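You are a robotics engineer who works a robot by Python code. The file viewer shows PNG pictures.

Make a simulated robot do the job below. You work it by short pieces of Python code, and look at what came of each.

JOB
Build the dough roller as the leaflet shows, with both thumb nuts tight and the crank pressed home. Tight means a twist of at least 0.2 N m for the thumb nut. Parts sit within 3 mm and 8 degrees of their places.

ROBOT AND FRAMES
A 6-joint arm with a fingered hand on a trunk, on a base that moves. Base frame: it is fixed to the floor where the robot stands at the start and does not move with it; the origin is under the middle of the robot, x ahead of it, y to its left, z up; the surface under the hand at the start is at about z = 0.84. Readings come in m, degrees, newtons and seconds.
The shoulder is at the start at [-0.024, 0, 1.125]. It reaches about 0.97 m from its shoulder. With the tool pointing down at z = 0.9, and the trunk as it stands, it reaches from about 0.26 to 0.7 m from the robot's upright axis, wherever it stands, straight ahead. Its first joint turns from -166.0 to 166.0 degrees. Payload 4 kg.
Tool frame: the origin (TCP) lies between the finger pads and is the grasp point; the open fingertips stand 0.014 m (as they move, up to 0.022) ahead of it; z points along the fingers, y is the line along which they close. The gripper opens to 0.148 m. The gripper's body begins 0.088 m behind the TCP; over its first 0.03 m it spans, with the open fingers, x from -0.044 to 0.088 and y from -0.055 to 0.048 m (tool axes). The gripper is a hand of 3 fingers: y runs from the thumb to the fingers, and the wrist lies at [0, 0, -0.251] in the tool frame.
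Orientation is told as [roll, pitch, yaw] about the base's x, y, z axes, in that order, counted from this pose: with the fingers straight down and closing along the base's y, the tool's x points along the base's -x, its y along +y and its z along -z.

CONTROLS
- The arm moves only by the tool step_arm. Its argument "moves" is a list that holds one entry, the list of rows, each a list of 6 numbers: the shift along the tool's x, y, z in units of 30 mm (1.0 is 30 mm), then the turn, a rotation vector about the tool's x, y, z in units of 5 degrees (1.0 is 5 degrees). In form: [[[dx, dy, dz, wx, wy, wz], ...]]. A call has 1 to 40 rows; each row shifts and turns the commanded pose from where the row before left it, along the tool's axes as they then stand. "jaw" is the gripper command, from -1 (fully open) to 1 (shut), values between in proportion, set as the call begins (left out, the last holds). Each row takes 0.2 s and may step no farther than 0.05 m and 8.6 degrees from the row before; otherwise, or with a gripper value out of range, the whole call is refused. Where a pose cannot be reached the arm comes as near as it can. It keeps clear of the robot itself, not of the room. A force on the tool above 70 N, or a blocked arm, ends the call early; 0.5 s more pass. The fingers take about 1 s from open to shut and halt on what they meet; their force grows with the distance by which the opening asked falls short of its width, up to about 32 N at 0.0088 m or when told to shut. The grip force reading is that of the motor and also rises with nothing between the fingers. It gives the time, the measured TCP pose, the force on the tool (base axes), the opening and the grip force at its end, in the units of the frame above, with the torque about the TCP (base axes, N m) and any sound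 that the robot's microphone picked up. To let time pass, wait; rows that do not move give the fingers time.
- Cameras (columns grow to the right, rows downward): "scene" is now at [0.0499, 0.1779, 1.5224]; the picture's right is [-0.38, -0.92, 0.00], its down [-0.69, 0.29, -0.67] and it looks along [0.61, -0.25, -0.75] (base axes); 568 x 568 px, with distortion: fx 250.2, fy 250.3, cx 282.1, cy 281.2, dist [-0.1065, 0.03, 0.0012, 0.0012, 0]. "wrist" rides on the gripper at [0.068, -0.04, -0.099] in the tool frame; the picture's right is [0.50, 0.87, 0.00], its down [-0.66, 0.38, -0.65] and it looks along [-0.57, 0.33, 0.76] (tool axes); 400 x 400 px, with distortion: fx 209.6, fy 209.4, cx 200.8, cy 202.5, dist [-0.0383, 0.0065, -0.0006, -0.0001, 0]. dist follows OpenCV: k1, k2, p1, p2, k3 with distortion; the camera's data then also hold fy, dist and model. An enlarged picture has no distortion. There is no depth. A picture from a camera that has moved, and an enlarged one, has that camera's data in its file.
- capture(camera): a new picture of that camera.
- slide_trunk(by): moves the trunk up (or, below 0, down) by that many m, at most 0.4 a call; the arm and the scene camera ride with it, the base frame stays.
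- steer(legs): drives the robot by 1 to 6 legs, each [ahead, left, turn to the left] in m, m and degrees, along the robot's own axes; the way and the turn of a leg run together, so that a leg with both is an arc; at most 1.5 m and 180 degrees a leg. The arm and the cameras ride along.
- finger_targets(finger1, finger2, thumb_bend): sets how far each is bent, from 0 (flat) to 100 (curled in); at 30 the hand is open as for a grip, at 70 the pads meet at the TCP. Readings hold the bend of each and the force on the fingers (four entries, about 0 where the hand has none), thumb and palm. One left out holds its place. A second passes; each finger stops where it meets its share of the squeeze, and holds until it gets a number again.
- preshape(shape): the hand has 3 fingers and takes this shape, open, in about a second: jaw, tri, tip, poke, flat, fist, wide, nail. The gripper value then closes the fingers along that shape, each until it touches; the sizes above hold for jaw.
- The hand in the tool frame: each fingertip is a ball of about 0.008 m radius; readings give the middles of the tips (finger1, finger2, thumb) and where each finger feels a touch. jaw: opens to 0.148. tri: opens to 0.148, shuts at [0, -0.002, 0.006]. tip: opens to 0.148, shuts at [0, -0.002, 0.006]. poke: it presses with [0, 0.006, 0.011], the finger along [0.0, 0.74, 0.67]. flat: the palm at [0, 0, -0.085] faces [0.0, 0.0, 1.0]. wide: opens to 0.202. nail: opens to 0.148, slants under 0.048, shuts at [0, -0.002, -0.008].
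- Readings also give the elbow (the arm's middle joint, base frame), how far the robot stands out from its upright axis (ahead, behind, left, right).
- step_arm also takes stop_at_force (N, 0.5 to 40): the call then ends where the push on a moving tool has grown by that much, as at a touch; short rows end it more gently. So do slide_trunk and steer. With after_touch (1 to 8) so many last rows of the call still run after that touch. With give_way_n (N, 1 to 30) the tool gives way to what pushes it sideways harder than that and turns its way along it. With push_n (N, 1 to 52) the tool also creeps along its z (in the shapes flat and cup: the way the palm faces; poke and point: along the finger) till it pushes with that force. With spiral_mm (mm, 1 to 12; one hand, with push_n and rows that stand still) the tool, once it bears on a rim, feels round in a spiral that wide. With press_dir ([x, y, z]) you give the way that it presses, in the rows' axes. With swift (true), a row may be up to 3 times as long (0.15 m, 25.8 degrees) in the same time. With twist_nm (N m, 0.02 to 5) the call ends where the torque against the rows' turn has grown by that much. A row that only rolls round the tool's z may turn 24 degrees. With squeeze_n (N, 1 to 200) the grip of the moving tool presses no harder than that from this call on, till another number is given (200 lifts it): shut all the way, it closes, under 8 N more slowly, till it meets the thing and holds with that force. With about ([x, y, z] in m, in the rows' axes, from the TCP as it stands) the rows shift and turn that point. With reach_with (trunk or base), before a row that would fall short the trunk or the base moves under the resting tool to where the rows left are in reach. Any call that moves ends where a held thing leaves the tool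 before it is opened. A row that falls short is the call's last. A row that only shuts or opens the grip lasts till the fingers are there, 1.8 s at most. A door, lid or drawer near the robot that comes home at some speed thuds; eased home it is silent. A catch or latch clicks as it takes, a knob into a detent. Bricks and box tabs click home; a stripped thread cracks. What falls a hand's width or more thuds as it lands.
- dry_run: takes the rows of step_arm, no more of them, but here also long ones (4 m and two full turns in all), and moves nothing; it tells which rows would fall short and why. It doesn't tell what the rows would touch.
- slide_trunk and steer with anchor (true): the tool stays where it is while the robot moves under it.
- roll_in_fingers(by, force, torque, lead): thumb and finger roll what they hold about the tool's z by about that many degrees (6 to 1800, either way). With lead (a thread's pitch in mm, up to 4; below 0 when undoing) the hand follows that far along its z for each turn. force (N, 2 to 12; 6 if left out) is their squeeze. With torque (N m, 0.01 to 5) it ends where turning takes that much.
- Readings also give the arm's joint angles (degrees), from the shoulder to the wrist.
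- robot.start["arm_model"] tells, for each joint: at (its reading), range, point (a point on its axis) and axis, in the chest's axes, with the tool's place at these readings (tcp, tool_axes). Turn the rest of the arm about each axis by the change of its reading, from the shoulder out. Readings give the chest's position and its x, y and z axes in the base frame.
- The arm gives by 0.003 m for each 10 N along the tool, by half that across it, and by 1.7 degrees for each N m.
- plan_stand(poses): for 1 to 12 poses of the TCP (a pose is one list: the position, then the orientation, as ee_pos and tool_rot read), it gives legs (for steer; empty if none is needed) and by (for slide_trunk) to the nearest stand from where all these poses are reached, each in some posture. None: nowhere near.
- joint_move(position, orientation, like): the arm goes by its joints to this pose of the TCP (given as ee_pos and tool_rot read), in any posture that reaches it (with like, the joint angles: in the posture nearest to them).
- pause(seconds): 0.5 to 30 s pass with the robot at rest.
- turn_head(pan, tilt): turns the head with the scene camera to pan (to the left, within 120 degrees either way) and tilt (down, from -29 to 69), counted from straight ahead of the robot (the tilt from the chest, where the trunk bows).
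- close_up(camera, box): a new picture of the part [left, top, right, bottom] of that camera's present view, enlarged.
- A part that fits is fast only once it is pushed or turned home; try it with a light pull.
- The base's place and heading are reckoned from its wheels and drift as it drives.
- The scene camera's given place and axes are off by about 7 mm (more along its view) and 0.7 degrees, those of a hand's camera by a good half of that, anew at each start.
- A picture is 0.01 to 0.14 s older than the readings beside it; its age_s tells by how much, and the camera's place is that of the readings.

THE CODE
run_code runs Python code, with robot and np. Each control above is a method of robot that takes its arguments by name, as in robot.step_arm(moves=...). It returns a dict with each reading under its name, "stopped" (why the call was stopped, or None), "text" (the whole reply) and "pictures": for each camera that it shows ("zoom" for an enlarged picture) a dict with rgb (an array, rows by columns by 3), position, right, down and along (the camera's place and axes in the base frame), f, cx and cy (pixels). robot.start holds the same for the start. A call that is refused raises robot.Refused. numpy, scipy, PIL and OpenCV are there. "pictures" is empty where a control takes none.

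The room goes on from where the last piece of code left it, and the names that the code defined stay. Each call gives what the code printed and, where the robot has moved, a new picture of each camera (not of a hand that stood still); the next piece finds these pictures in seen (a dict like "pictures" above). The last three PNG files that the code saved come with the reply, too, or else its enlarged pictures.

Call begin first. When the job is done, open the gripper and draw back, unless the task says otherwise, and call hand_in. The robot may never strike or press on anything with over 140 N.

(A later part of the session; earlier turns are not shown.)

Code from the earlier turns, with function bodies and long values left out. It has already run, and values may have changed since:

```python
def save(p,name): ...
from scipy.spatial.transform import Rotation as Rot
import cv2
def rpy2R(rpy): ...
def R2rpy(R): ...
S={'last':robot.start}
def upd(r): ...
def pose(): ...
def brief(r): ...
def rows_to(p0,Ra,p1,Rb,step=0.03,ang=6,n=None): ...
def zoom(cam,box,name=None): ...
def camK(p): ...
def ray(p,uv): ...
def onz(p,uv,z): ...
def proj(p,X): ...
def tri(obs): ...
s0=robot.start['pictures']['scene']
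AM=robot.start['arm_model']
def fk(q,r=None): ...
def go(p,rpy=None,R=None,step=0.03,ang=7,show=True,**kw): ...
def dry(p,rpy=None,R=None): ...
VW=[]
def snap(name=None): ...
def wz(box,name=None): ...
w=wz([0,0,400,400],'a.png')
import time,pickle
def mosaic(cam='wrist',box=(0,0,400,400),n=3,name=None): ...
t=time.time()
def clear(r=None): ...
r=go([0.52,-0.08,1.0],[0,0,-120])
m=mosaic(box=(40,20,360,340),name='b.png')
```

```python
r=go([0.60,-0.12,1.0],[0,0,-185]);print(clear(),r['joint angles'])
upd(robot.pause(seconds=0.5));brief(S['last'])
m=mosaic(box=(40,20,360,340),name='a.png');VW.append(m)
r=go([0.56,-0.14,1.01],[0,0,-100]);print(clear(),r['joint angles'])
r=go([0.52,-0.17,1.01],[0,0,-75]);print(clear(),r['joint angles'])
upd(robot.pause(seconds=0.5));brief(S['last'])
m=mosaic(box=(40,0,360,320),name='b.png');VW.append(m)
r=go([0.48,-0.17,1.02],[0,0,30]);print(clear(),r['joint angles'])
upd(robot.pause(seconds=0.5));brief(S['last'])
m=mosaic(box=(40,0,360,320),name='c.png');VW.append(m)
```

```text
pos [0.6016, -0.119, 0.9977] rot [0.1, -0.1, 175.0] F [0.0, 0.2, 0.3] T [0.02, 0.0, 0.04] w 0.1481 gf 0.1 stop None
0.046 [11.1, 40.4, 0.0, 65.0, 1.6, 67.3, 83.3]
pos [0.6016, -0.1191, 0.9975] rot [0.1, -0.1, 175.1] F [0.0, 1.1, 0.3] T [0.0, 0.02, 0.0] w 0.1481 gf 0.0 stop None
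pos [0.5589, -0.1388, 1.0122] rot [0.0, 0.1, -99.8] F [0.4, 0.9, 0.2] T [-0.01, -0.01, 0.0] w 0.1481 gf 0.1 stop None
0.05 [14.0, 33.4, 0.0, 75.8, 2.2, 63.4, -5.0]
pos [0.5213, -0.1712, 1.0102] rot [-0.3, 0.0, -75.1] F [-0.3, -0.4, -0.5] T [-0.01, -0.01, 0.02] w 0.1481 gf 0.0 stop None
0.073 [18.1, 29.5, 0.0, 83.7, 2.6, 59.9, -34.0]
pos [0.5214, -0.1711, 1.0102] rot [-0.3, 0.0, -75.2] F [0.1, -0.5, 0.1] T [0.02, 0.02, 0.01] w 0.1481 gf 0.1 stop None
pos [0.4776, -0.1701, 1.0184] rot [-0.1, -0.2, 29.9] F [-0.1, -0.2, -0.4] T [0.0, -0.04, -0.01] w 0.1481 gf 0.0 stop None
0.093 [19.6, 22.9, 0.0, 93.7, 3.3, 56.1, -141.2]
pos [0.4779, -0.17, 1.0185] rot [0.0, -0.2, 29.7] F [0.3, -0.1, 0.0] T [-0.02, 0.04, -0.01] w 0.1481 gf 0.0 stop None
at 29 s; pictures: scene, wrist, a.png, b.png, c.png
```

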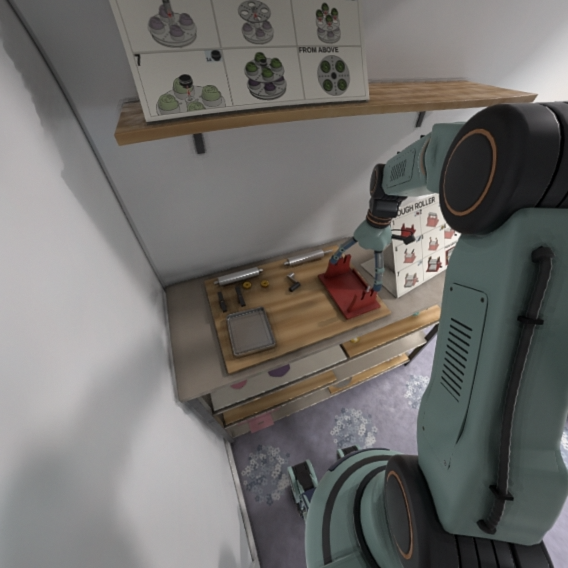

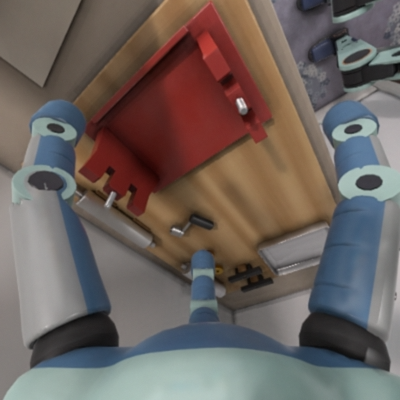

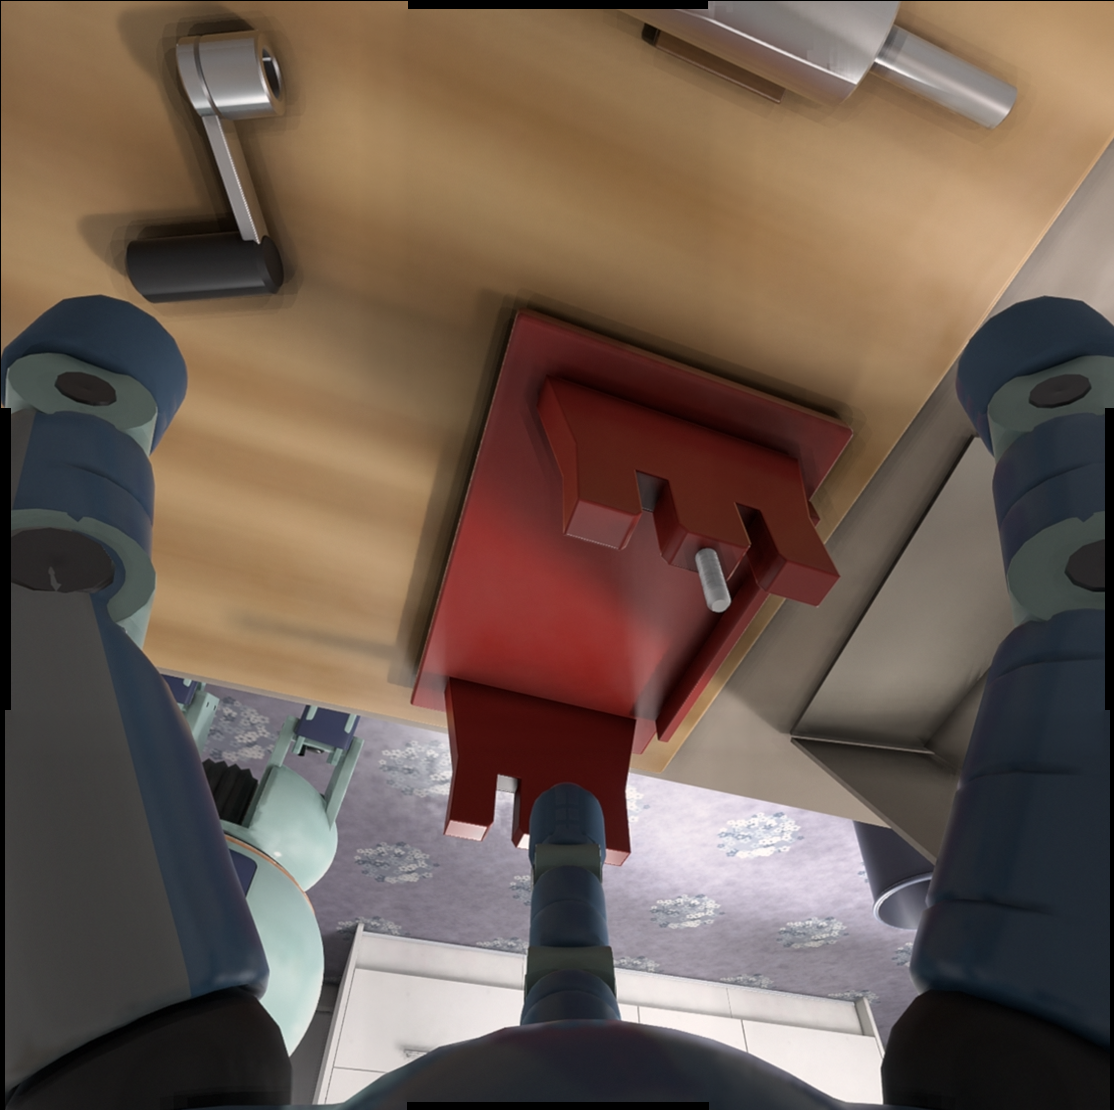

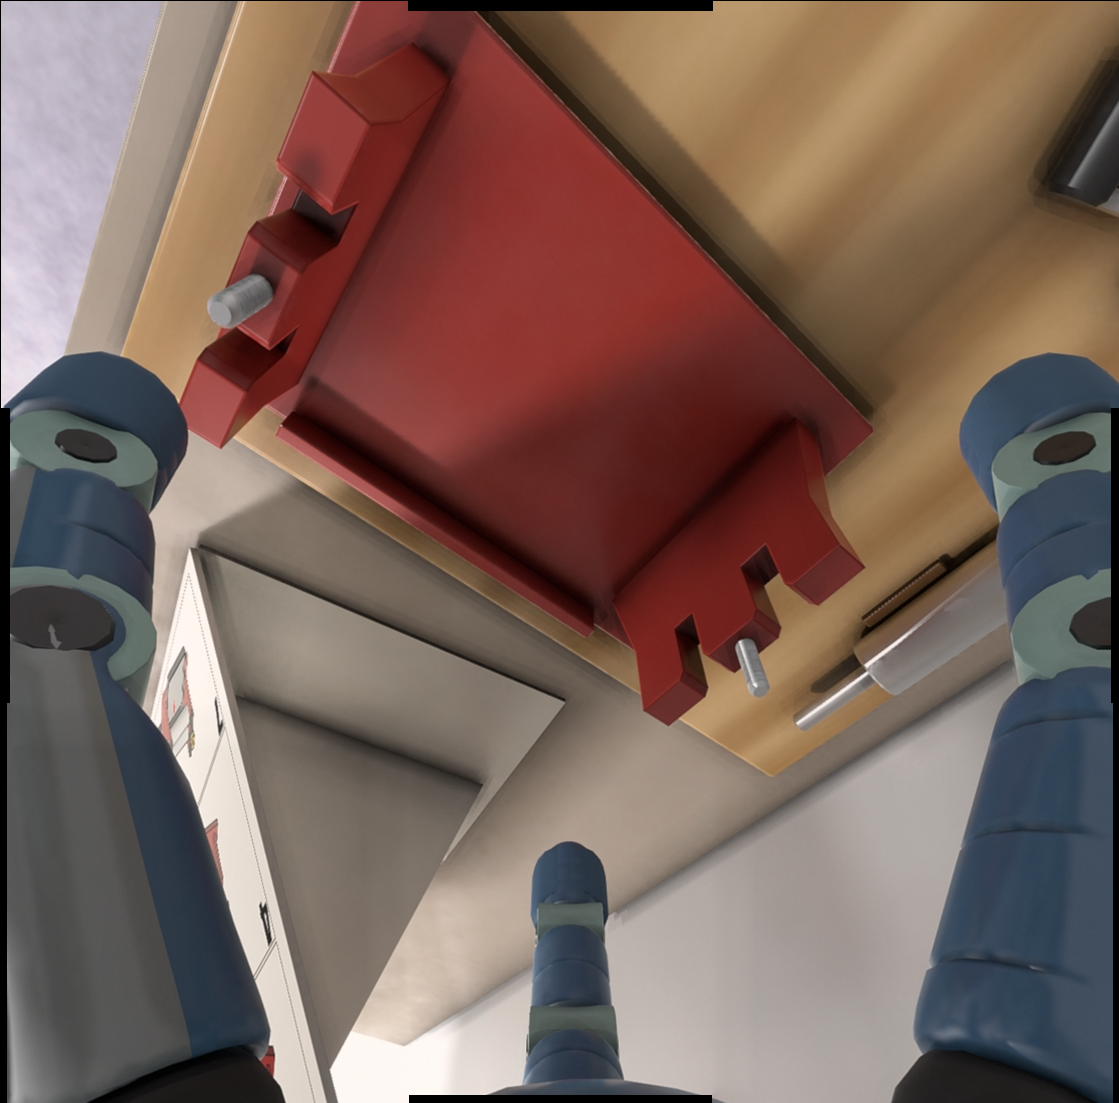

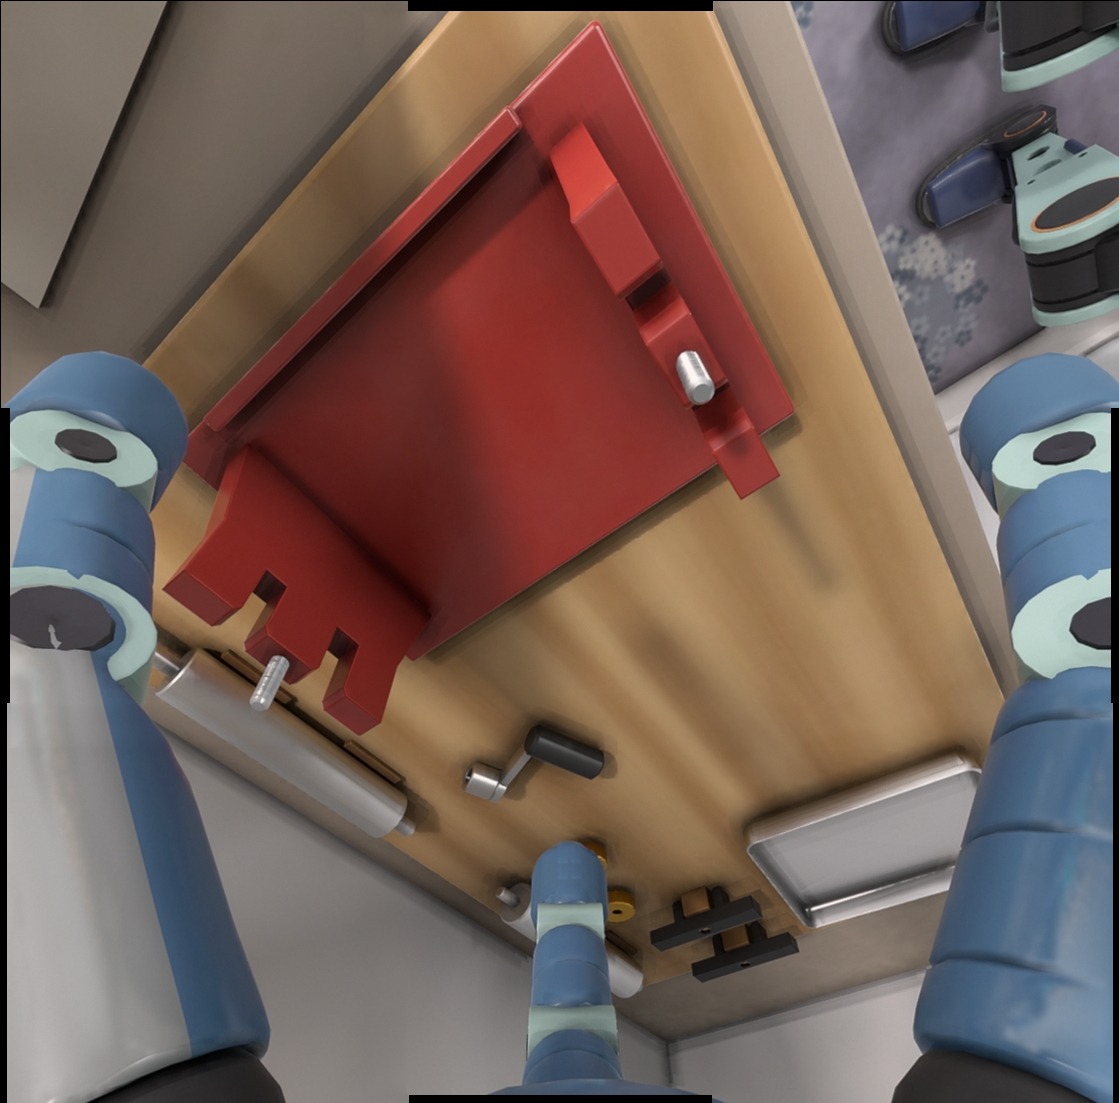

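```python
from scipy.optimize import least_squares
OBS={0:dict(bNb=(372,267),bNf=(633,379),bFf=(498,631),sN=(469,490),sF=(376,722),NoB=(375,403),NiB=(365,432),FoB=(310,676),FoF=(455,711)),
1:dict(bNb=(233,108),bNf=(675,38),bFf=(679,601),bFb=(410,626),sN=(402,235),sF=(527,753),NoB=(234,208),NiB=(254,268),NoF=(604,153),NiF=(609,218),FiB=(419,706),FoB=(425,726),FiF=(638,688),FoF=(640,711),brd=(428,773),foot=(307,620)),
2:dict(bNf=(277,466),bFf=(798,406),sN=(315,779),sF=(796,742),NoF=(274,650),NiF=(308,647),NoB=(353,797),NiB=(378,795),FiF=(773,602),FoF=(811,600),FiB=(757,765),FoB=(785,763)),
3:dict(bFf=(519,312),bFb=(852,430),bNf=(412,703),bNb=(640,753),sF=(720,605),FoF=(578,501),FiF=(565,534),FoB=(838,575),FiB=(818,605),NiF=(450,820),NoF=(445,833),NiB=(630,853),NoB=(622,866)),
4:dict(bFf=(873,430),sN=(221,312),sF=(759,690),NoF=(314,72),NiF=(371,124),NiB=(221,447),FiF=(840,544),FoF=(864,567),FiB=(645,710),FoB=(668,725),brd=(772,776),foot=(565,701)),
5:dict(bNb=(596,20),bNf=(794,411),bFf=(412,660),sN=(701,393),sF=(258,704),NoB=(619,181),NiB=(577,217),NoF=(779,475),NiF=(742,498),FiB=(181,570),FoB=(164,589),FiF=(381,721),FoF=(361,735),foot=(40,307))}
for v in VW:
    K,d,Rc,c=camK(v);print(v['R'].T@(c-v['tcp']),(v['R'].T@Rc).T.ravel())
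def corr(p,he,dv=np.zeros(6)):
    K,d,Rc,c=camK(p);q=dict(p)
    U,_,Vt=np.linalg.svd(Rc);Rc=U@Vt
    c2=c+Rc@he[:3];R2=Rc@Rot.from_rotvec(he[3:6]).as_matrix()
    Rd=Rot.from_rotvec(dv[3:]).as_matrix();t=p.get('tcp',c)
    c2=t+Rd@(c2-t)+dv[:3];R2=Rd@R2
    q.update(position=c2,right=R2[:,0],down=R2[:,1],along=R2[:,2]);return q
def pj(p,X):
    Y=(np.atleast_2d(X)-p['position'])@np.stack([p['right'],p['down'],p['along']],1)
    return Y[:,:2]/Y[:,2:]*p['f']+[p['cx'],p['cy']]
def bundle(OBS):
    names=sorted({n for o in OBS.values() for n in o}); names=[n for n in names if sum(n in o for o in OBS.values())>1]
    X0=np.array([tri([(VW[i],o[n]) for i,o in OBS.items() if n in o])[0] for n in names])
    ids=list(OBS)
    def un(x): return x[:6],x[6:6+6*len(ids)].reshape(-1,6),x[6+6*len(ids):].reshape(-1,3)
    def f(x):
        he,dv,X=un(x);res=[he[:3]/0.004,he[3:]/0.008,(dv[:,:3]/0.0004).ravel(),(dv[:,3:]/0.002).ravel()]
        for k,i in enumerate(ids):
            q=corr(VW[i],he,dv[k]);ns=[n for n in OBS[i] if n in names]
            res.append(((pj(q,X[[names.index(n) for n in ns]])-np.array([OBS[i][n] for n in ns]))/1.2).ravel())
        return np.concatenate(res)
    s=least_squares(f,np.concatenate([np.zeros(6+6*len(ids)),X0.ravel()]),loss='soft_l1',x_scale=0.001)
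    he,dv,X=un(s.x);cov=np.linalg.inv(s.jac.T@s.jac)
    print('he mm',he[:3]*1000,'deg',np.degrees(he[3:]),'sd',np.sqrt(np.diag(cov))[:6]*1000,'rms',np.sqrt(np.mean(s.fun**2)))
    print(np.c_[dv[:,:3]*1000,np.degrees(dv[:,3:])])
    return he,dict(zip(ids,dv)),dict(zip(names,X))
HE,DV,PT=bundle(OBS)
for n in PT: print(n,PT[n],[round(float(np.linalg.norm(pj(corr(VW[i],HE,DV[i]),PT[n])-OBS[i][n])),1) for i in OBS if n in OBS[i]])
```

```text
[ 0.0689 -0.0401 -0.0998] [ 0.4976  0.8675 -0.0036 -0.6594  0.3756 -0.6512 -0.5634  0.3265  0.7589]
[ 0.0682 -0.041  -0.099 ] [ 0.4998  0.8662 -0.0041 -0.6564  0.3757 -0.6541 -0.565   0.3297  0.7564]
[ 0.0705 -0.0384 -0.0975] [ 0.5012  0.8654  0.0006 -0.6543  0.3794 -0.6542 -0.5663  0.3275  0.7562]
[ 0.0665 -0.0385 -0.1003] [ 0.5001  0.8659  0.0038 -0.6541  0.3806 -0.6536 -0.5675  0.3244  0.7568]
[ 0.0693 -0.0394 -0.0994] [ 0.4969  0.8678 -0.0001 -0.6563  0.3755 -0.6544 -0.5679  0.3253  0.7561]
[ 0.0685 -0.0394 -0.0997] [ 0.5013  0.8652 -0.0008 -0.6547  0.3787 -0.654  -0.5656  0.3283  0.7565]
he mm [-2.6228 -0.5706 -1.0078] deg [-0.1939  0.0296  0.1162] sd [0.7248 2.7496 3.1608 1.9854 3.3049 3.7201] rms 0.7912785589230289
[[ 0.1355 -0.1793  0.1356 -0.0461 -0.0573  0.0056]
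 [ 0.1698  1.0376 -0.2642  0.0108 -0.0136  0.0216]
 [-0.5246 -0.1985  0.8073 -0.0191  0.0182 -0.178 ]
 [ 1.4011 -0.0974 -0.1218 -0.0495 -0.0643 -0.0218]
 [-0.3999 -0.0749 -0.0712  0.0116  0.0683  0.1244]
 [-0.0695  0.1451 -0.0814  0.0642  0.0233  0.0062]]
FiB [ 0.5915 -0.2062  0.9418] [1.1, 2.1, 1.2, 0.5, 1.7]
FiF [ 0.5819 -0.127   0.9419] [0.5, 0.4, 0.7, 0.7, 1.0]
FoB [ 0.6022 -0.2047  0.9417] [0.3, 2.8, 0.6, 0.8, 1.3, 1.1]
FoF [ 0.5929 -0.1257  0.9426] [0.2, 0.9, 0.4, 0.0, 0.3, 1.9]
NiB [ 0.4468 -0.2223  0.9422] [1.5, 1.4, 2.4, 0.5, 0.9, 3.9]
NiF [ 0.4381 -0.1432  0.9423] [0.9, 0.4, 0.3, 1.3, 0.5]
NoB [ 0.4355 -0.2233  0.9418] [2.2, 0.7, 0.7, 2.0, 0.8]
NoF [ 0.4267 -0.1445  0.9419] [0.6, 0.9, 1.1, 0.7, 1.3]
bFb [ 0.6209 -0.2275  0.8607] [1.3, 0.8]
bFf [ 0.6064 -0.0994  0.8608] [0.4, 0.8, 1.8, 1.2, 0.7, 0.5]
bNb [ 0.4225 -0.2494  0.8605] [2.0, 0.3, 0.8, 2.0]
bNf [ 0.4082 -0.1218  0.861 ] [2.9, 1.0, 1.9, 0.7, 1.5]
brd [ 0.7586 -0.2408  0.8438] [0.2, 0.2]
foot [ 0.6336 -0.2875  0.8397] [1.3, 0.3, 0.5]
sF [ 0.5919 -0.1662  0.9636] [1.1, 1.4, 0.3, 0.6, 0.5, 0.7]
sN [ 0.4369 -0.1833  0.9642] [0.3, 0.9, 2.8, 0.7, 2.0]
at 29 s; pictures: none, as the robot has not moved
```

```python
MT=np.array([0.068,-0.04,-0.099]);MR=np.mean([v['R'].T@camK(v)[2] for v in VW],0);U,_,Vt=np.linalg.svd(MR);MR=U@Vt
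print(MR.T)
def blend(p,a):
    K,d,Rc,c=camK(p);q=dict(p)
    c2=p['tcp']+p['R']@MT;R2=p['R']@MR
    Rm=(1-a)*Rc+a*R2;U,_,Vt=np.linalg.svd(Rm);Rm=U@Vt
    q.update(position=(1-a)*c+a*c2,right=Rm[:,0],down=Rm[:,1],along=Rm[:,2]);return q
VW0=list(VW)
for a in (0,0.5,1):
    VW=[blend(v,a) for v in VW0];print('a',a)
    he,dv,pt=bundle(OBS);print(pt['sN'],pt['sF'],pt['bFf'],pt['foot'])
VW=VW0
```

```text
[[ 0.4995  0.8663 -0.0007]
 [-0.6559  0.3776 -0.6536]
 [-0.566   0.3269  0.7568]]
a 0
he mm [-2.6228 -0.5706 -1.0078] deg [-0.1939  0.0296  0.1162] sd [0.7248 2.7496 3.1608 1.9854 3.3049 3.7201] rms 0.7912785592965876
[[ 0.1355 -0.1793  0.1356 -0.0461 -0.0573  0.0056]
 [ 0.1698  1.0376 -0.2642  0.0108 -0.0136  0.0216]
 [-0.5246 -0.1985  0.8073 -0.0191  0.0182 -0.178 ]
 [ 1.4011 -0.0974 -0.1218 -0.0495 -0.0643 -0.0218]
 [-0.3999 -0.0749 -0.0712  0.0116  0.0683  0.1244]
 [-0.0695  0.1451 -0.0814  0.0642  0.0233  0.0062]]
[ 0.4369 -0.1833  0.9642] [ 0.5919 -0.1662  0.9636] [ 0.6064 -0.0994  0.8608] [ 0.6336 -0.2875  0.8397]
a 0.5
he mm [-2.1801 -1.1505 -0.7613] deg [-0.1994  0.0542  0.0827] sd [0.7668 2.7633 3.181  1.9199 3.5667 4.0271] rms 0.7021522872728072
[[ 0.0255 -0.5563  0.023  -0.0728  0.0002 -0.0355]
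 [ 0.1569  0.3851 -0.4278  0.0308 -0.0219  0.0294]
 [ 0.0306  0.0758  0.1031  0.0176 -0.0057 -0.0519]
 [ 0.0821 -0.1654  0.1833 -0.0504  0.0043 -0.0228]
 [-0.5097 -0.1053 -0.0347 -0.0091  0.0525  0.0499]
 [ 0.0323  0.2766  0.0375  0.0572  0.0012  0.032 ]]
[ 0.4369 -0.1834  0.9635] [ 0.5919 -0.1662  0.9628] [ 0.6064 -0.0994  0.8599] [ 0.6337 -0.2876  0.8388]
a 1
he mm [-1.9509 -1.8343 -0.3129] deg [-0.1947  0.0842  0.0425] sd [0.7679 2.8292 3.2417 2.0144 3.8257 4.3092] rms 0.7781946810981951
[[-0.1283 -0.9615 -0.0563 -0.0802  0.0579 -0.0789]
 [ 0.2148 -0.0558 -0.5012  0.0338 -0.0383  0.0349]
 [ 1.1285  0.6502 -0.3721  0.0763 -0.0141  0.0369]
 [-0.4174 -0.2183  0.8007 -0.0452  0.0674 -0.026 ]
 [-0.3425  0.0185  0.077  -0.0178  0.0152 -0.0159]
 [ 0.1086  0.3355  0.2426  0.0452 -0.022   0.0442]]
[ 0.4371 -0.1836  0.9625] [ 0.5924 -0.1663  0.9616] [ 0.6069 -0.0994  0.8584] [ 0.6345 -0.2879  0.8372]
at 29 s; pictures: none, as the robot has not moved
```

```python
VW=[blend(v,0.5) for v in VW0]
def Rax(ax,deg): return Rot.from_rotvec(np.array(ax,float)/np.linalg.norm(ax)*np.radians(deg)).as_matrix()
def settle():
    upd(robot.pause(seconds=0.5))
def view(box=(40,0,360,320),n=3,name=None):
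    settle();m=blend(mosaic(box=box,n=n,name=name),0.5);VW.append(m);print('view',len(VW)-1,m['tcp'],S['last']['tool_rot']);return m
r=go([0.42,-0.17,1.01],[0,0,-30]);
Rt=Rax([0,1,0],-35)@rpy2R([0,0,-30])
dry([0.40,-0.17,0.98],R=Rt)
r=go([0.40,-0.17,0.98],R=Rt);print(clear(),r['joint angles'])
view(name='a.png')
r=go([0.45,-0.10,1.02],[0,0,-60])
Rt=Rax([1,0,0],-35)@rpy2R([0,0,-120])
dry([0.51,-0.06,0.96],R=Rt)
r=go([0.51,-0.06,0.96],R=Rt);print(clear(),r['joint angles'])
view(name='b.png');
```

```text
pos [0.4199, -0.1698, 1.0114] rot [0.0, -0.1, -29.9] F [-0.3, -0.2, 0.4] T [-0.04, -0.02, 0.0] w 0.1481 gf 0.0 stop None
would fall short: row 5 (row 5: joint 6 at its end (1 is at the shoulder); short by 0.004 m and 3.0 degrees; another posture of the arm reaches the last pose; with reach_with the robot looks for a place from which the rows are in reach)
fingertips at the last pose, as now bent (base frame): [[0.37, -0.099, 0.951], [0.471, -0.17, 1.022], [0.371, -0.241, 0.952]]
pos [0.402, -0.1698, 0.9833] rot [17.3, -27.6, -34.1] F [0.2, -0.6, -0.3] T [0.01, 0.01, -0.03] w 0.1481 gf 0.1 stop None
0.298 [31.2, 8.5, 0.0, 135.2, 88.0, 19.3, -173.0]
view 6 [ 0.4008 -0.1693  0.9848] [17.4, -27.6, -34.1]
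pos [0.451, -0.1011, 1.019] rot [-0.3, -0.1, -60.1] F [0.3, -0.7, 0.2] T [0.02, 0.01, 0.02] w 0.1481 gf 0.1 stop None
every row is in reach
fingertips at the last pose, as now bent (base frame): [[0.581, -0.029, 0.932], [0.51, -0.13, 1.001], [0.439, -0.029, 0.931]]
pos [0.5099, -0.0604, 0.9592] rot [19.5, -29.6, -125.1] F [-0.4, 0.4, -0.2] T [-0.04, 0.01, -0.01] w 0.1481 gf 0.0 stop None
0.108 [-9.1, 32.8, 0.0, 95.5, -43.1, 58.7, 67.0]
view 7 [ 0.5097 -0.0606  0.9592] [19.5, -29.6, -125.1]
at 38 s; pictures: scene, wrist, a.png, b.png
```

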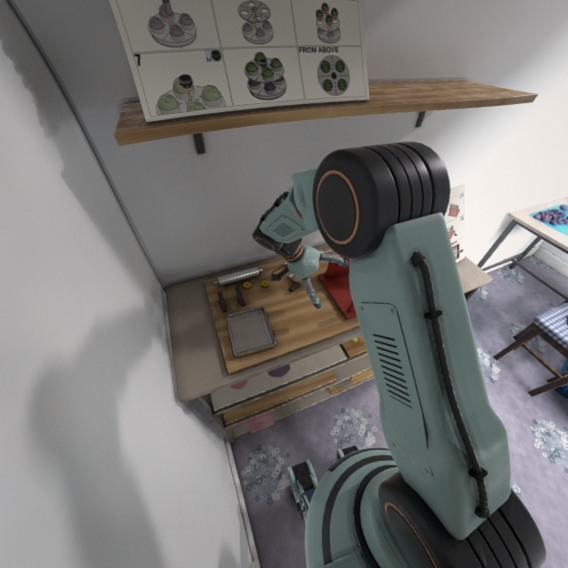

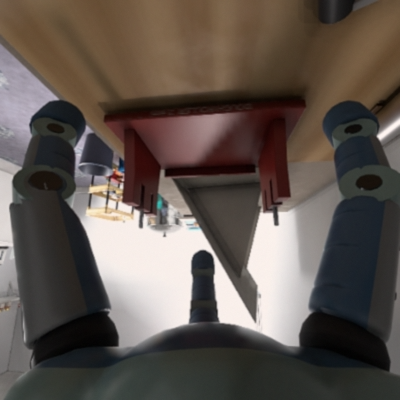

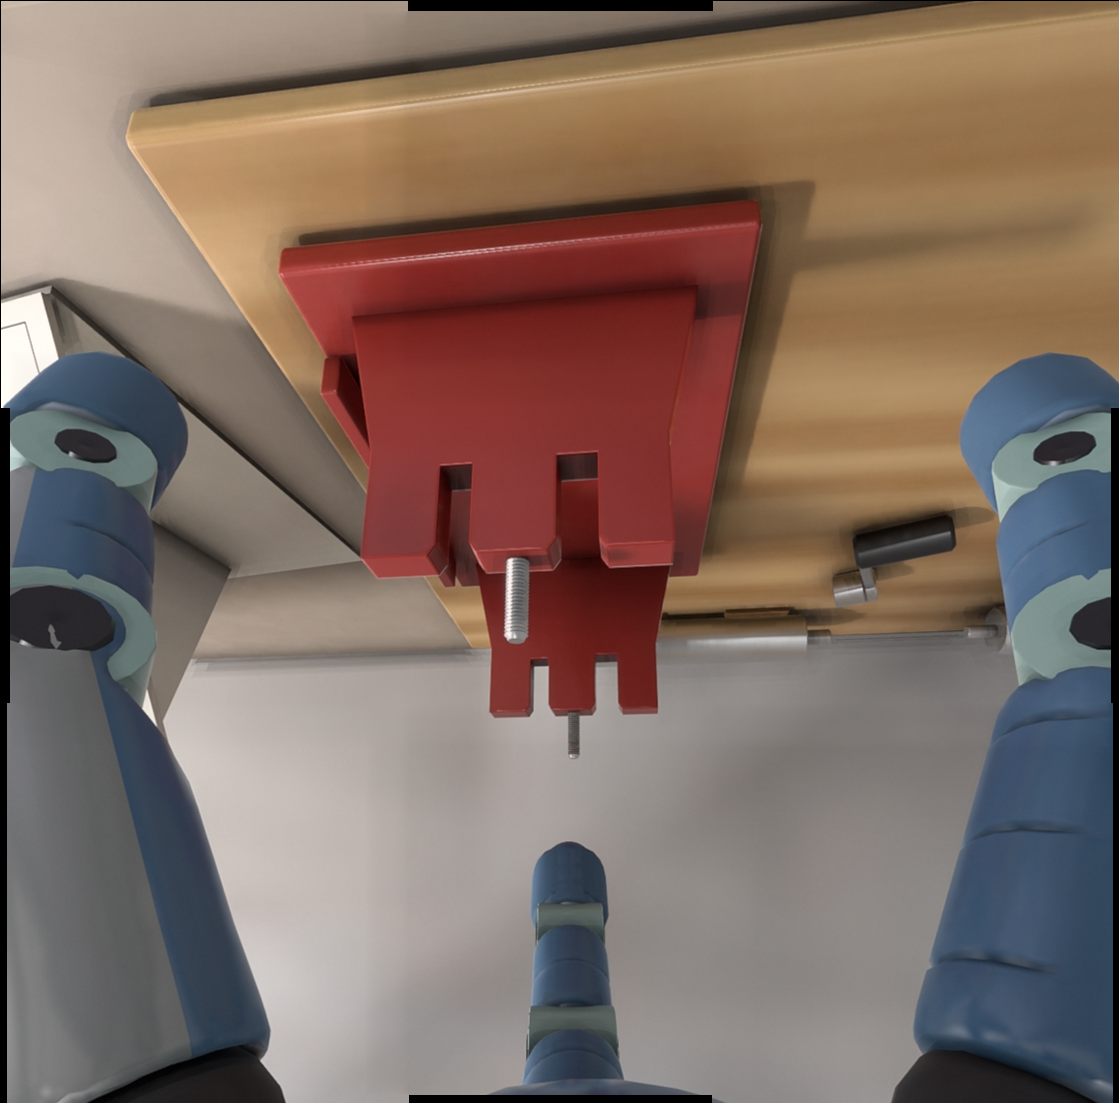

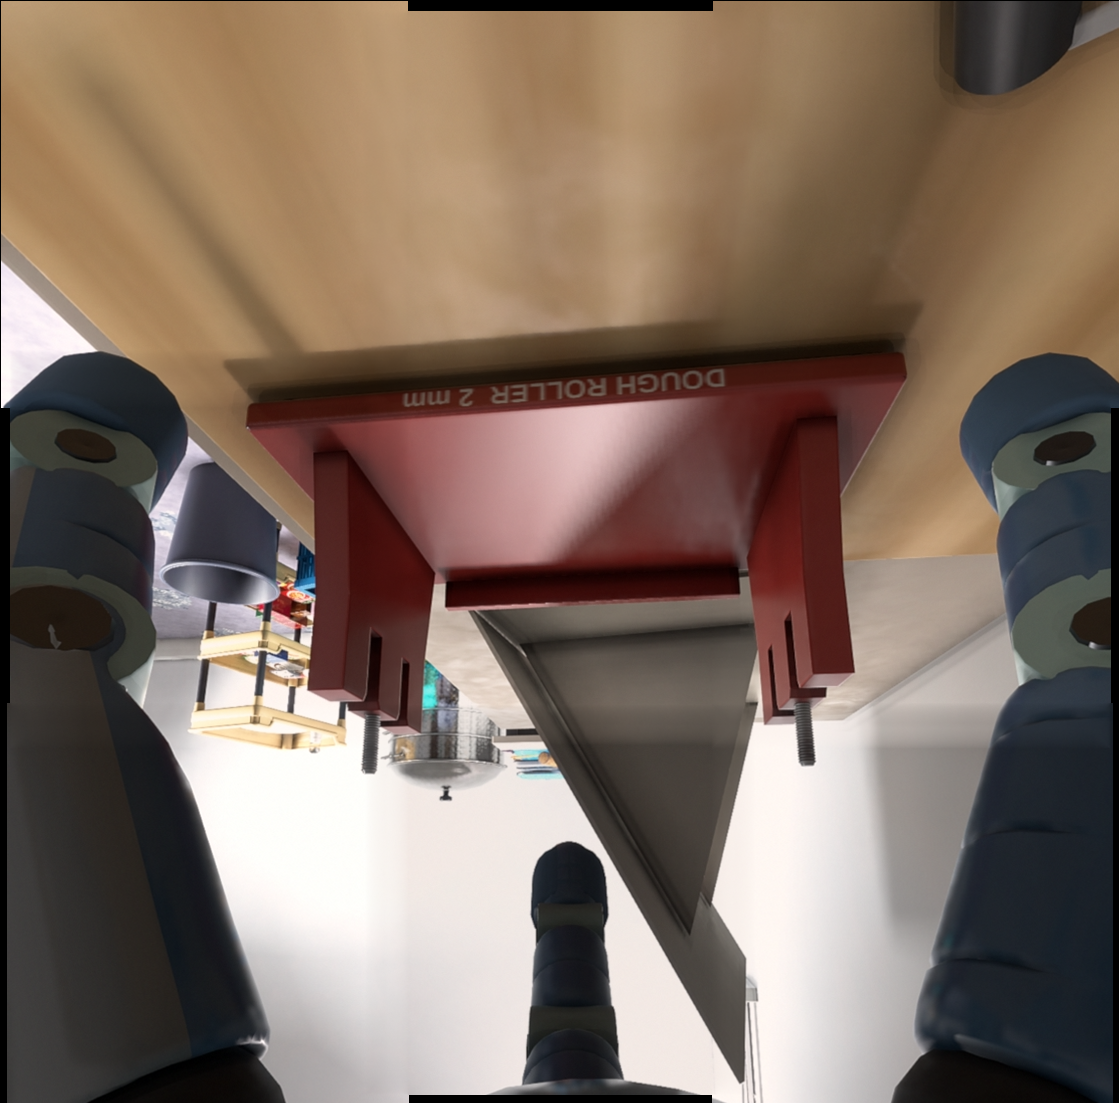

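```python
OBS[6]=dict(bNb=(279,274),bNf=(761,222),bFf=(696,575),sN=(516,640),sF=(573,757),NoB=(361,556),NiB=(376,577),NoF=(672,541),NiF=(672,564),FiB=(490,711),FiF=(658,707),nb0=(441,465),nb1=(472,463),nf0=(557,454),nf1=(598,451),fb0=(531,660),fb1=(549,658),ff0=(595,656),ff1=(618,654))
OBS[7]=dict(bNf=(247,427),bFf=(906,377),sN=(369,772),sF=(808,765),NoF=(308,690),NiF=(342,688),FiF=(812,675),FoF=(854,672),NiB=(420,732),FiB=(764,722))
OBS[0].update(nb0=(437,395),nb1=(459,403),nf0=(513,423),nf1=(537,432))
OBS[1].update(fb0=(479,653),fb1=(500,651),ff0=(558,644),ff1=(585,642))
OBS[5].update(fb0=(267,570),fb1=(287,585),ff0=(335,625),ff1=(357,641))
HE,DV,PT=bundle(OBS)
d=(PT['sF']-PT['sN'])+(PT['bFf']-PT['bNf'])+(PT['FoF']-PT['NoF'])+(PT['FoB']-PT['NoB'])
FY=np.degrees(np.arctan2(d[1],d[0]));FO=(PT['sF']+PT['sN'])/2;FO[2]=0;FR=Rax([0,0,1],FY)
print(FY,FO)
toF=lambda X:(np.array(X)-FO)@FR
frF=lambda x:FO+FR@np.array(x,float)
for n in PT: print(n,PT[n],toF(PT[n])*1000,[round(float(np.linalg.norm(pj(corr(VW[i],HE,DV[i]),PT[n])-OBS[i][n])),1) for i in OBS if n in OBS[i]])
r=go([0.53,-0.03,0.98],[0,0,-90])
r=go([0.60,-0.03,0.93],[0,0,-30]);print(clear())
view(name='a.png');
r=go([0.60,0.12,0.94],[0,0,-30]);print(clear())
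view(name='b.png');
```

```text
he mm [-2.4577  0.9723 -4.4759] deg [-0.321   0.1781 -0.115 ] sd [0.6423 0.7659 1.3368 1.6139 2.8916 2.6499] rms 0.7423185552197985
[[-0.0583 -1.2279 -0.0867 -0.0724 -0.007  -0.0015]
 [ 0.1891  0.1926 -0.191   0.0098 -0.0111  0.0302]
 [-0.0575 -0.0255  0.105  -0.0044 -0.0068 -0.1039]
 [-0.0514 -0.084   0.1299 -0.0669  0.0109 -0.0369]
 [-0.3467 -0.3732  0.2209 -0.0118  0.0355  0.0481]
 [-0.0629  0.1404  0.2766  0.0683 -0.0081  0.0545]
 [ 0.2996  0.4108 -0.8061  0.036   0.0633 -0.0215]
 [ 0.0806  0.1856 -0.0307 -0.0054  0.033   0.0305]]
6.662543840238121 [ 0.5145 -0.175   0.    ]
FiB [ 0.5919 -0.2063  0.945 ] [ 73.2766 -40.043  944.9886] [0.6, 2.1, 1.2, 0.1, 1.9, 0.4, 2.5]
FiF [ 0.5819 -0.1268  0.9454] [ 72.562   40.0679 945.3637] [0.5, 0.5, 0.9, 0.7, 0.9, 0.4, 1.5]
FoB [ 0.6028 -0.2046  0.9451] [ 84.2414 -39.6483 945.1357] [0.5, 2.9, 0.5, 1.1, 1.3, 1.2]
FoF [ 0.5932 -0.1254  0.9457] [ 83.8917  40.109  945.6897] [0.7, 1.1, 0.7, 0.6, 0.4, 2.0, 2.1]
NiB [ 0.4467 -0.2232  0.9454] [-72.8985 -39.9755 945.4034] [2.1, 2.0, 2.2, 0.8, 1.2, 3.6, 0.7, 0.9]
NiF [ 0.4377 -0.1437  0.9455] [-72.6128  40.0401 945.5371] [0.7, 0.9, 0.6, 1.5, 0.5, 1.0, 1.1]
NoB [ 0.4355 -0.2242  0.9451] [-84.1972 -39.6683 945.1326] [2.1, 0.9, 0.9, 2.3, 0.7, 0.9]
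NoF [ 0.4263 -0.1451  0.9453] [-84.1537  39.9314 945.327 ] [0.6, 1.0, 1.0, 0.9, 1.3, 0.6, 0.6]
bFb [ 0.6215 -0.2274  0.8643] [100.1792 -64.4751 864.3012] [1.6, 1.0]
bFf [ 0.6061 -0.0993  0.8648] [ 99.7429  64.6133 864.7848] [0.5, 0.3, 1.7, 2.5, 0.6, 0.4, 1.1, 0.9]
bNb [ 0.4229 -0.2502  0.8653] [-99.7396 -64.0391 865.2751] [2.4, 1.4, 0.9, 1.9, 1.7]
bNf [ 0.4079 -0.1225  0.8647] [-99.8291  64.5247 864.6677] [3.5, 0.9, 1.9, 0.8, 1.4, 2.1, 1.6]
brd [ 0.76   -0.2403  0.8473] [236.2519 -93.3681 847.2874] [0.0, 0.0]
fb0 [ 0.5885 -0.1865  0.92  ] [ 72.1988 -20.0362 920.0013] [0.2, 0.4, 0.5]
fb1 [ 0.5879 -0.1782  0.9191] [ 72.552  -11.6943 919.1326] [0.6, 0.3, 0.5]
ff0 [ 0.5859 -0.1559  0.9181] [ 73.1254  10.7346 918.0545] [1.0, 1.1, 1.2]
ff1 [ 0.585  -0.1452  0.9174] [ 73.4926  21.4531 917.4087] [0.3, 2.5, 1.6]
foot [ 0.6339 -0.2872  0.844 ] [ 105.5907 -125.277   843.9762] [1.6, 0.5, 0.8]
nb0 [ 0.4356 -0.2052  0.9174] [-81.855  -20.8    917.4002] [0.1, 0.1]
nb1 [ 0.434  -0.1965  0.9179] [-82.4166 -11.9749 917.8612] [0.7, 0.4]
nf0 [ 0.4315 -0.1736  0.9167] [-82.2855  11.0154 916.7288] [0.8, 0.5]
nf1 [ 0.4302 -0.1629  0.9166] [-82.3228  21.8485 916.6439] [0.3, 0.2]
sF [ 0.5923 -0.1661  0.967 ] [ 78.3175  -0.1431 967.0069] [1.0, 1.4, 0.4, 0.1, 0.3, 0.4, 0.4, 1.6]
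sN [ 0.4367 -0.184   0.9674] [-78.3175   0.1431 967.4355] [0.8, 1.0, 2.1, 0.9, 1.7, 0.7, 0.9]
pos [0.5321, -0.0279, 0.9809] rot [0.0, 0.2, -90.2] F [-0.4, 0.1, -0.2] T [-0.03, 0.02, 0.0] w 0.1481 gf 0.0 stop None
pos [0.5989, -0.0308, 0.9278] rot [-0.1, 0.1, -29.9] F [0.5, 0.7, 0.0] T [0.03, -0.01, 0.02] w 0.1481 gf 0.0 stop None
0.083
view 8 [ 0.5966 -0.0311  0.9284] [-0.1, 0.1, -29.9]
pos [0.5997, 0.1182, 0.9409] rot [0.1, 0.2, -30.1] F [-0.4, 0.4, 0.4] T [0.01, 0.04, 0.0] w 0.1481 gf 0.1 stop None
0.066
view 9 [0.5994 0.1184 0.9405] [0.2, 0.3, -30.1]
at 44 s; pictures: scene, wrist, a.png, b.png
```

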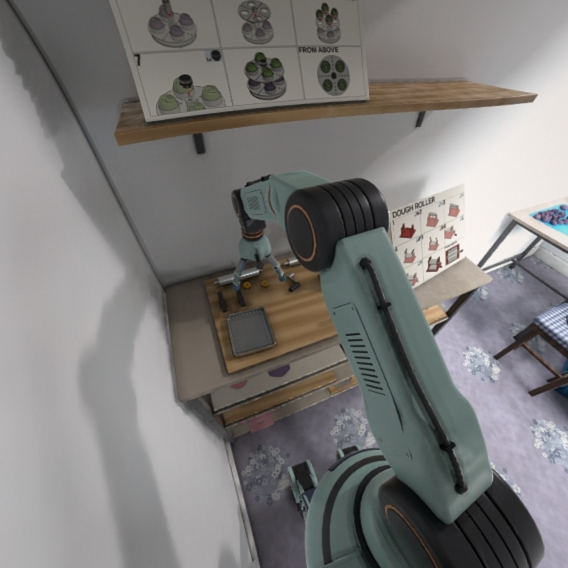

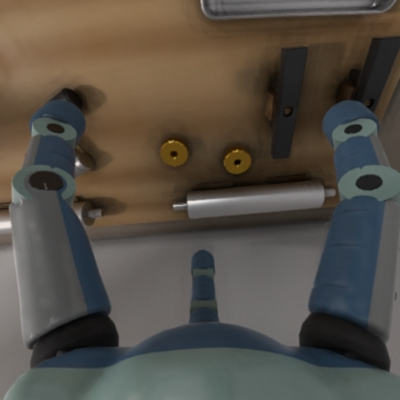

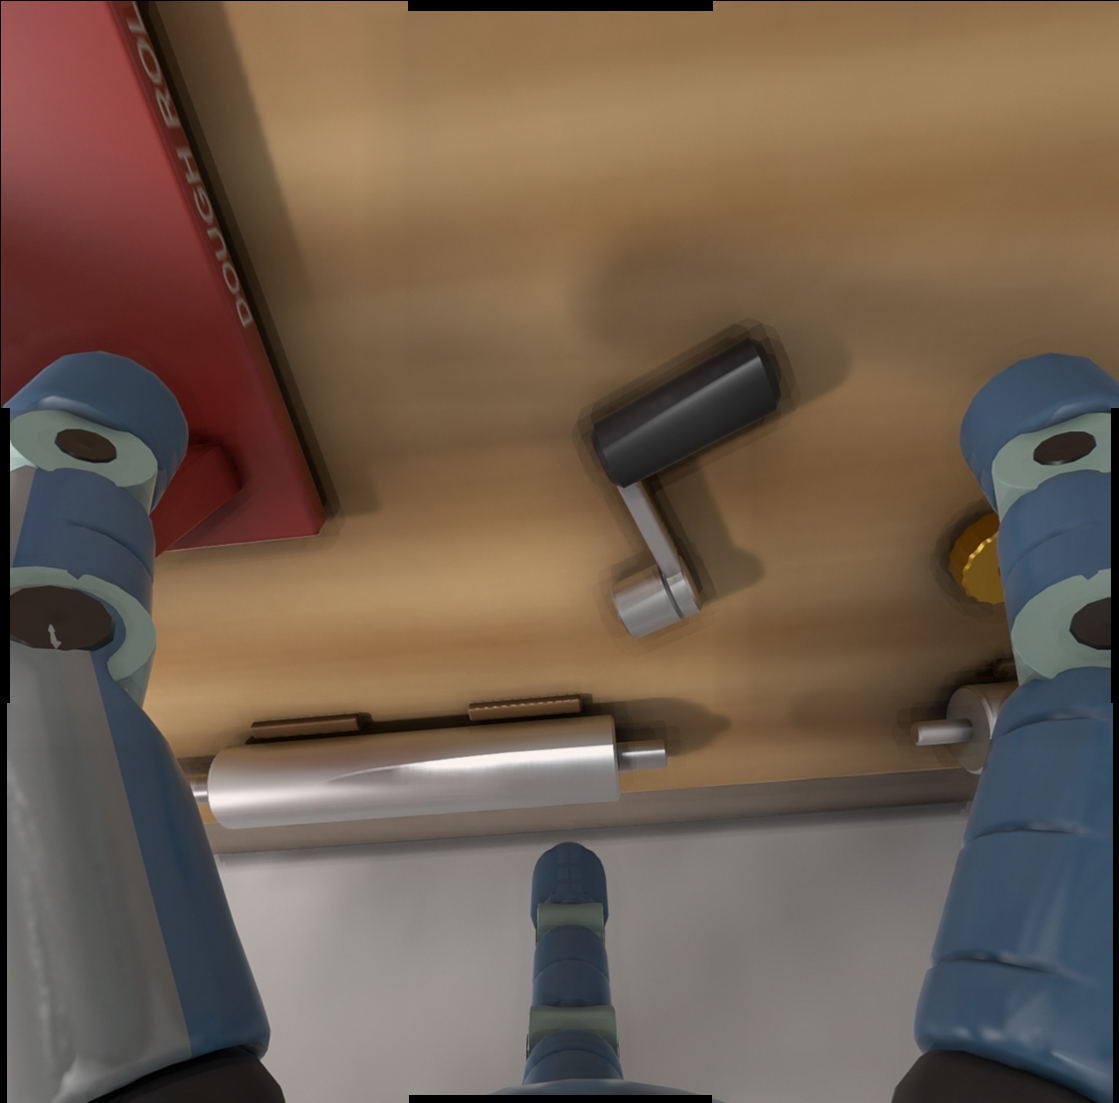

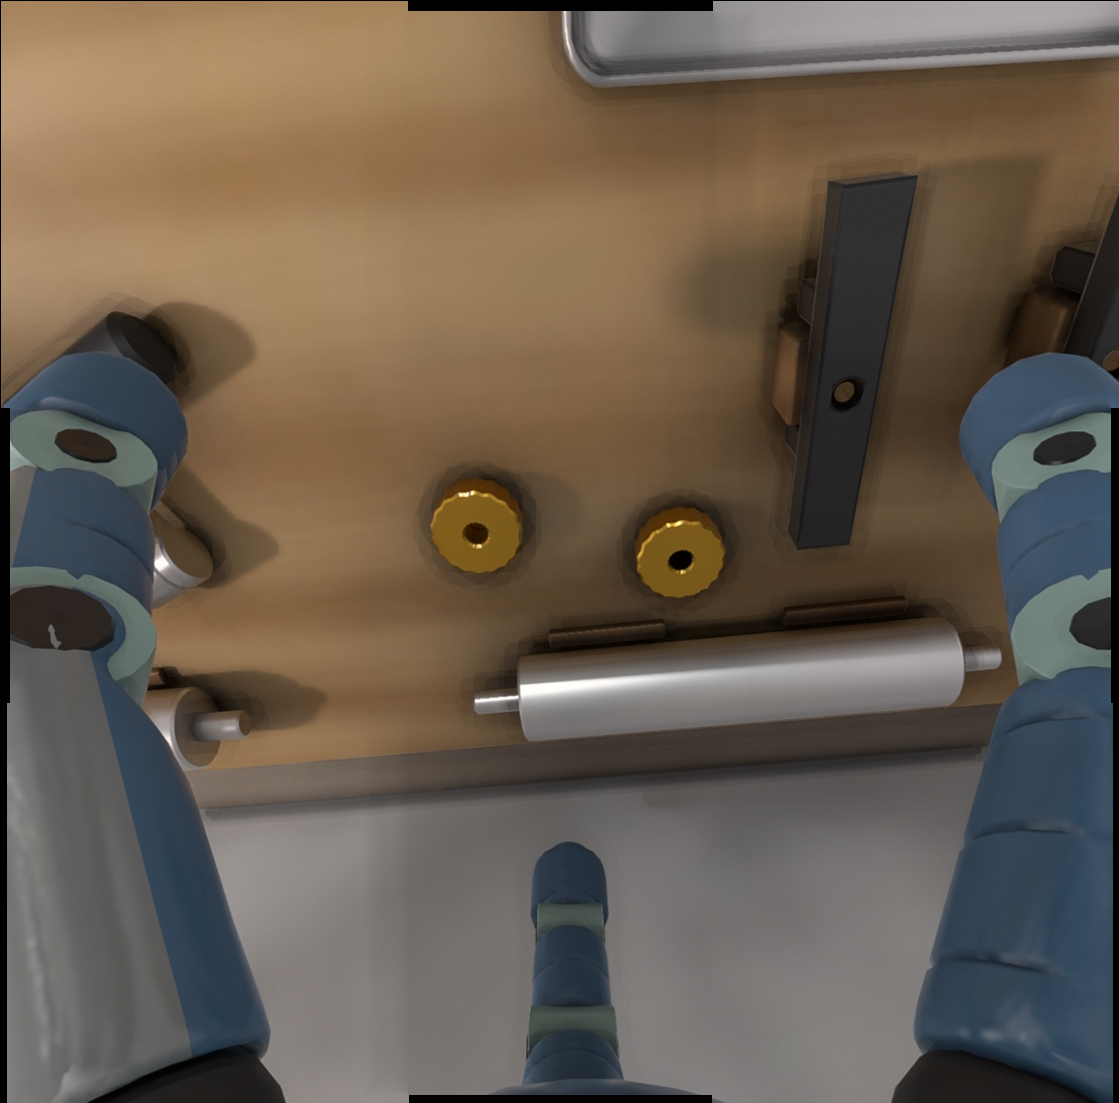

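```python
r=go([0.60,0.13,0.95],[0,0,45]);print(clear(),r['joint angles'])
view(name='a.png');
r=go([0.62,0.22,0.95],[0,0,-105]);print(clear(),r['joint angles'])
view(name='b.png');
r=go([0.66,0.05,0.95],[0,0,-105]);print(clear(),r['joint angles'])
view(name='c.png');
```

```text
pos [0.6009, 0.131, 0.9516] rot [-0.2, 0.0, 45.3] F [-0.8, -0.3, -0.2] T [0.01, 0.01, 0.01] w 0.1481 gf 0.1 stop None
0.06 [-12.2, 43.7, 0.0, 66.8, -2.1, 61.9, -122.1]
view 10 [0.6009 0.131  0.9516] [-0.2, 0.0, 45.1]
pos [0.6211, 0.2197, 0.9486] rot [0.0, 0.0, -105.1] F [0.3, -0.1, -0.2] T [-0.01, -0.01, 0.0] w 0.1481 gf 0.0 stop None
0.069 [-19.3, 53.0, 0.0, 49.2, -2.7, 70.6, 35.1]
view 11 [0.621  0.2197 0.9484] [0.0, 0.0, -105.0]
pos [0.6596, 0.0493, 0.9488] rot [0.0, 0.1, -104.8] F [-0.3, 0.2, 0.4] T [-0.03, 0.03, 0.0] w 0.1481 gf 0.0 stop None
0.07 [-4.2, 53.4, 0.0, 47.6, -0.5, 71.4, 19.2]
view 12 [0.6594 0.0497 0.9488] [0.0, 0.0, -104.8]
at 55 s; pictures: scene, wrist, a.png, b.png, c.png
```

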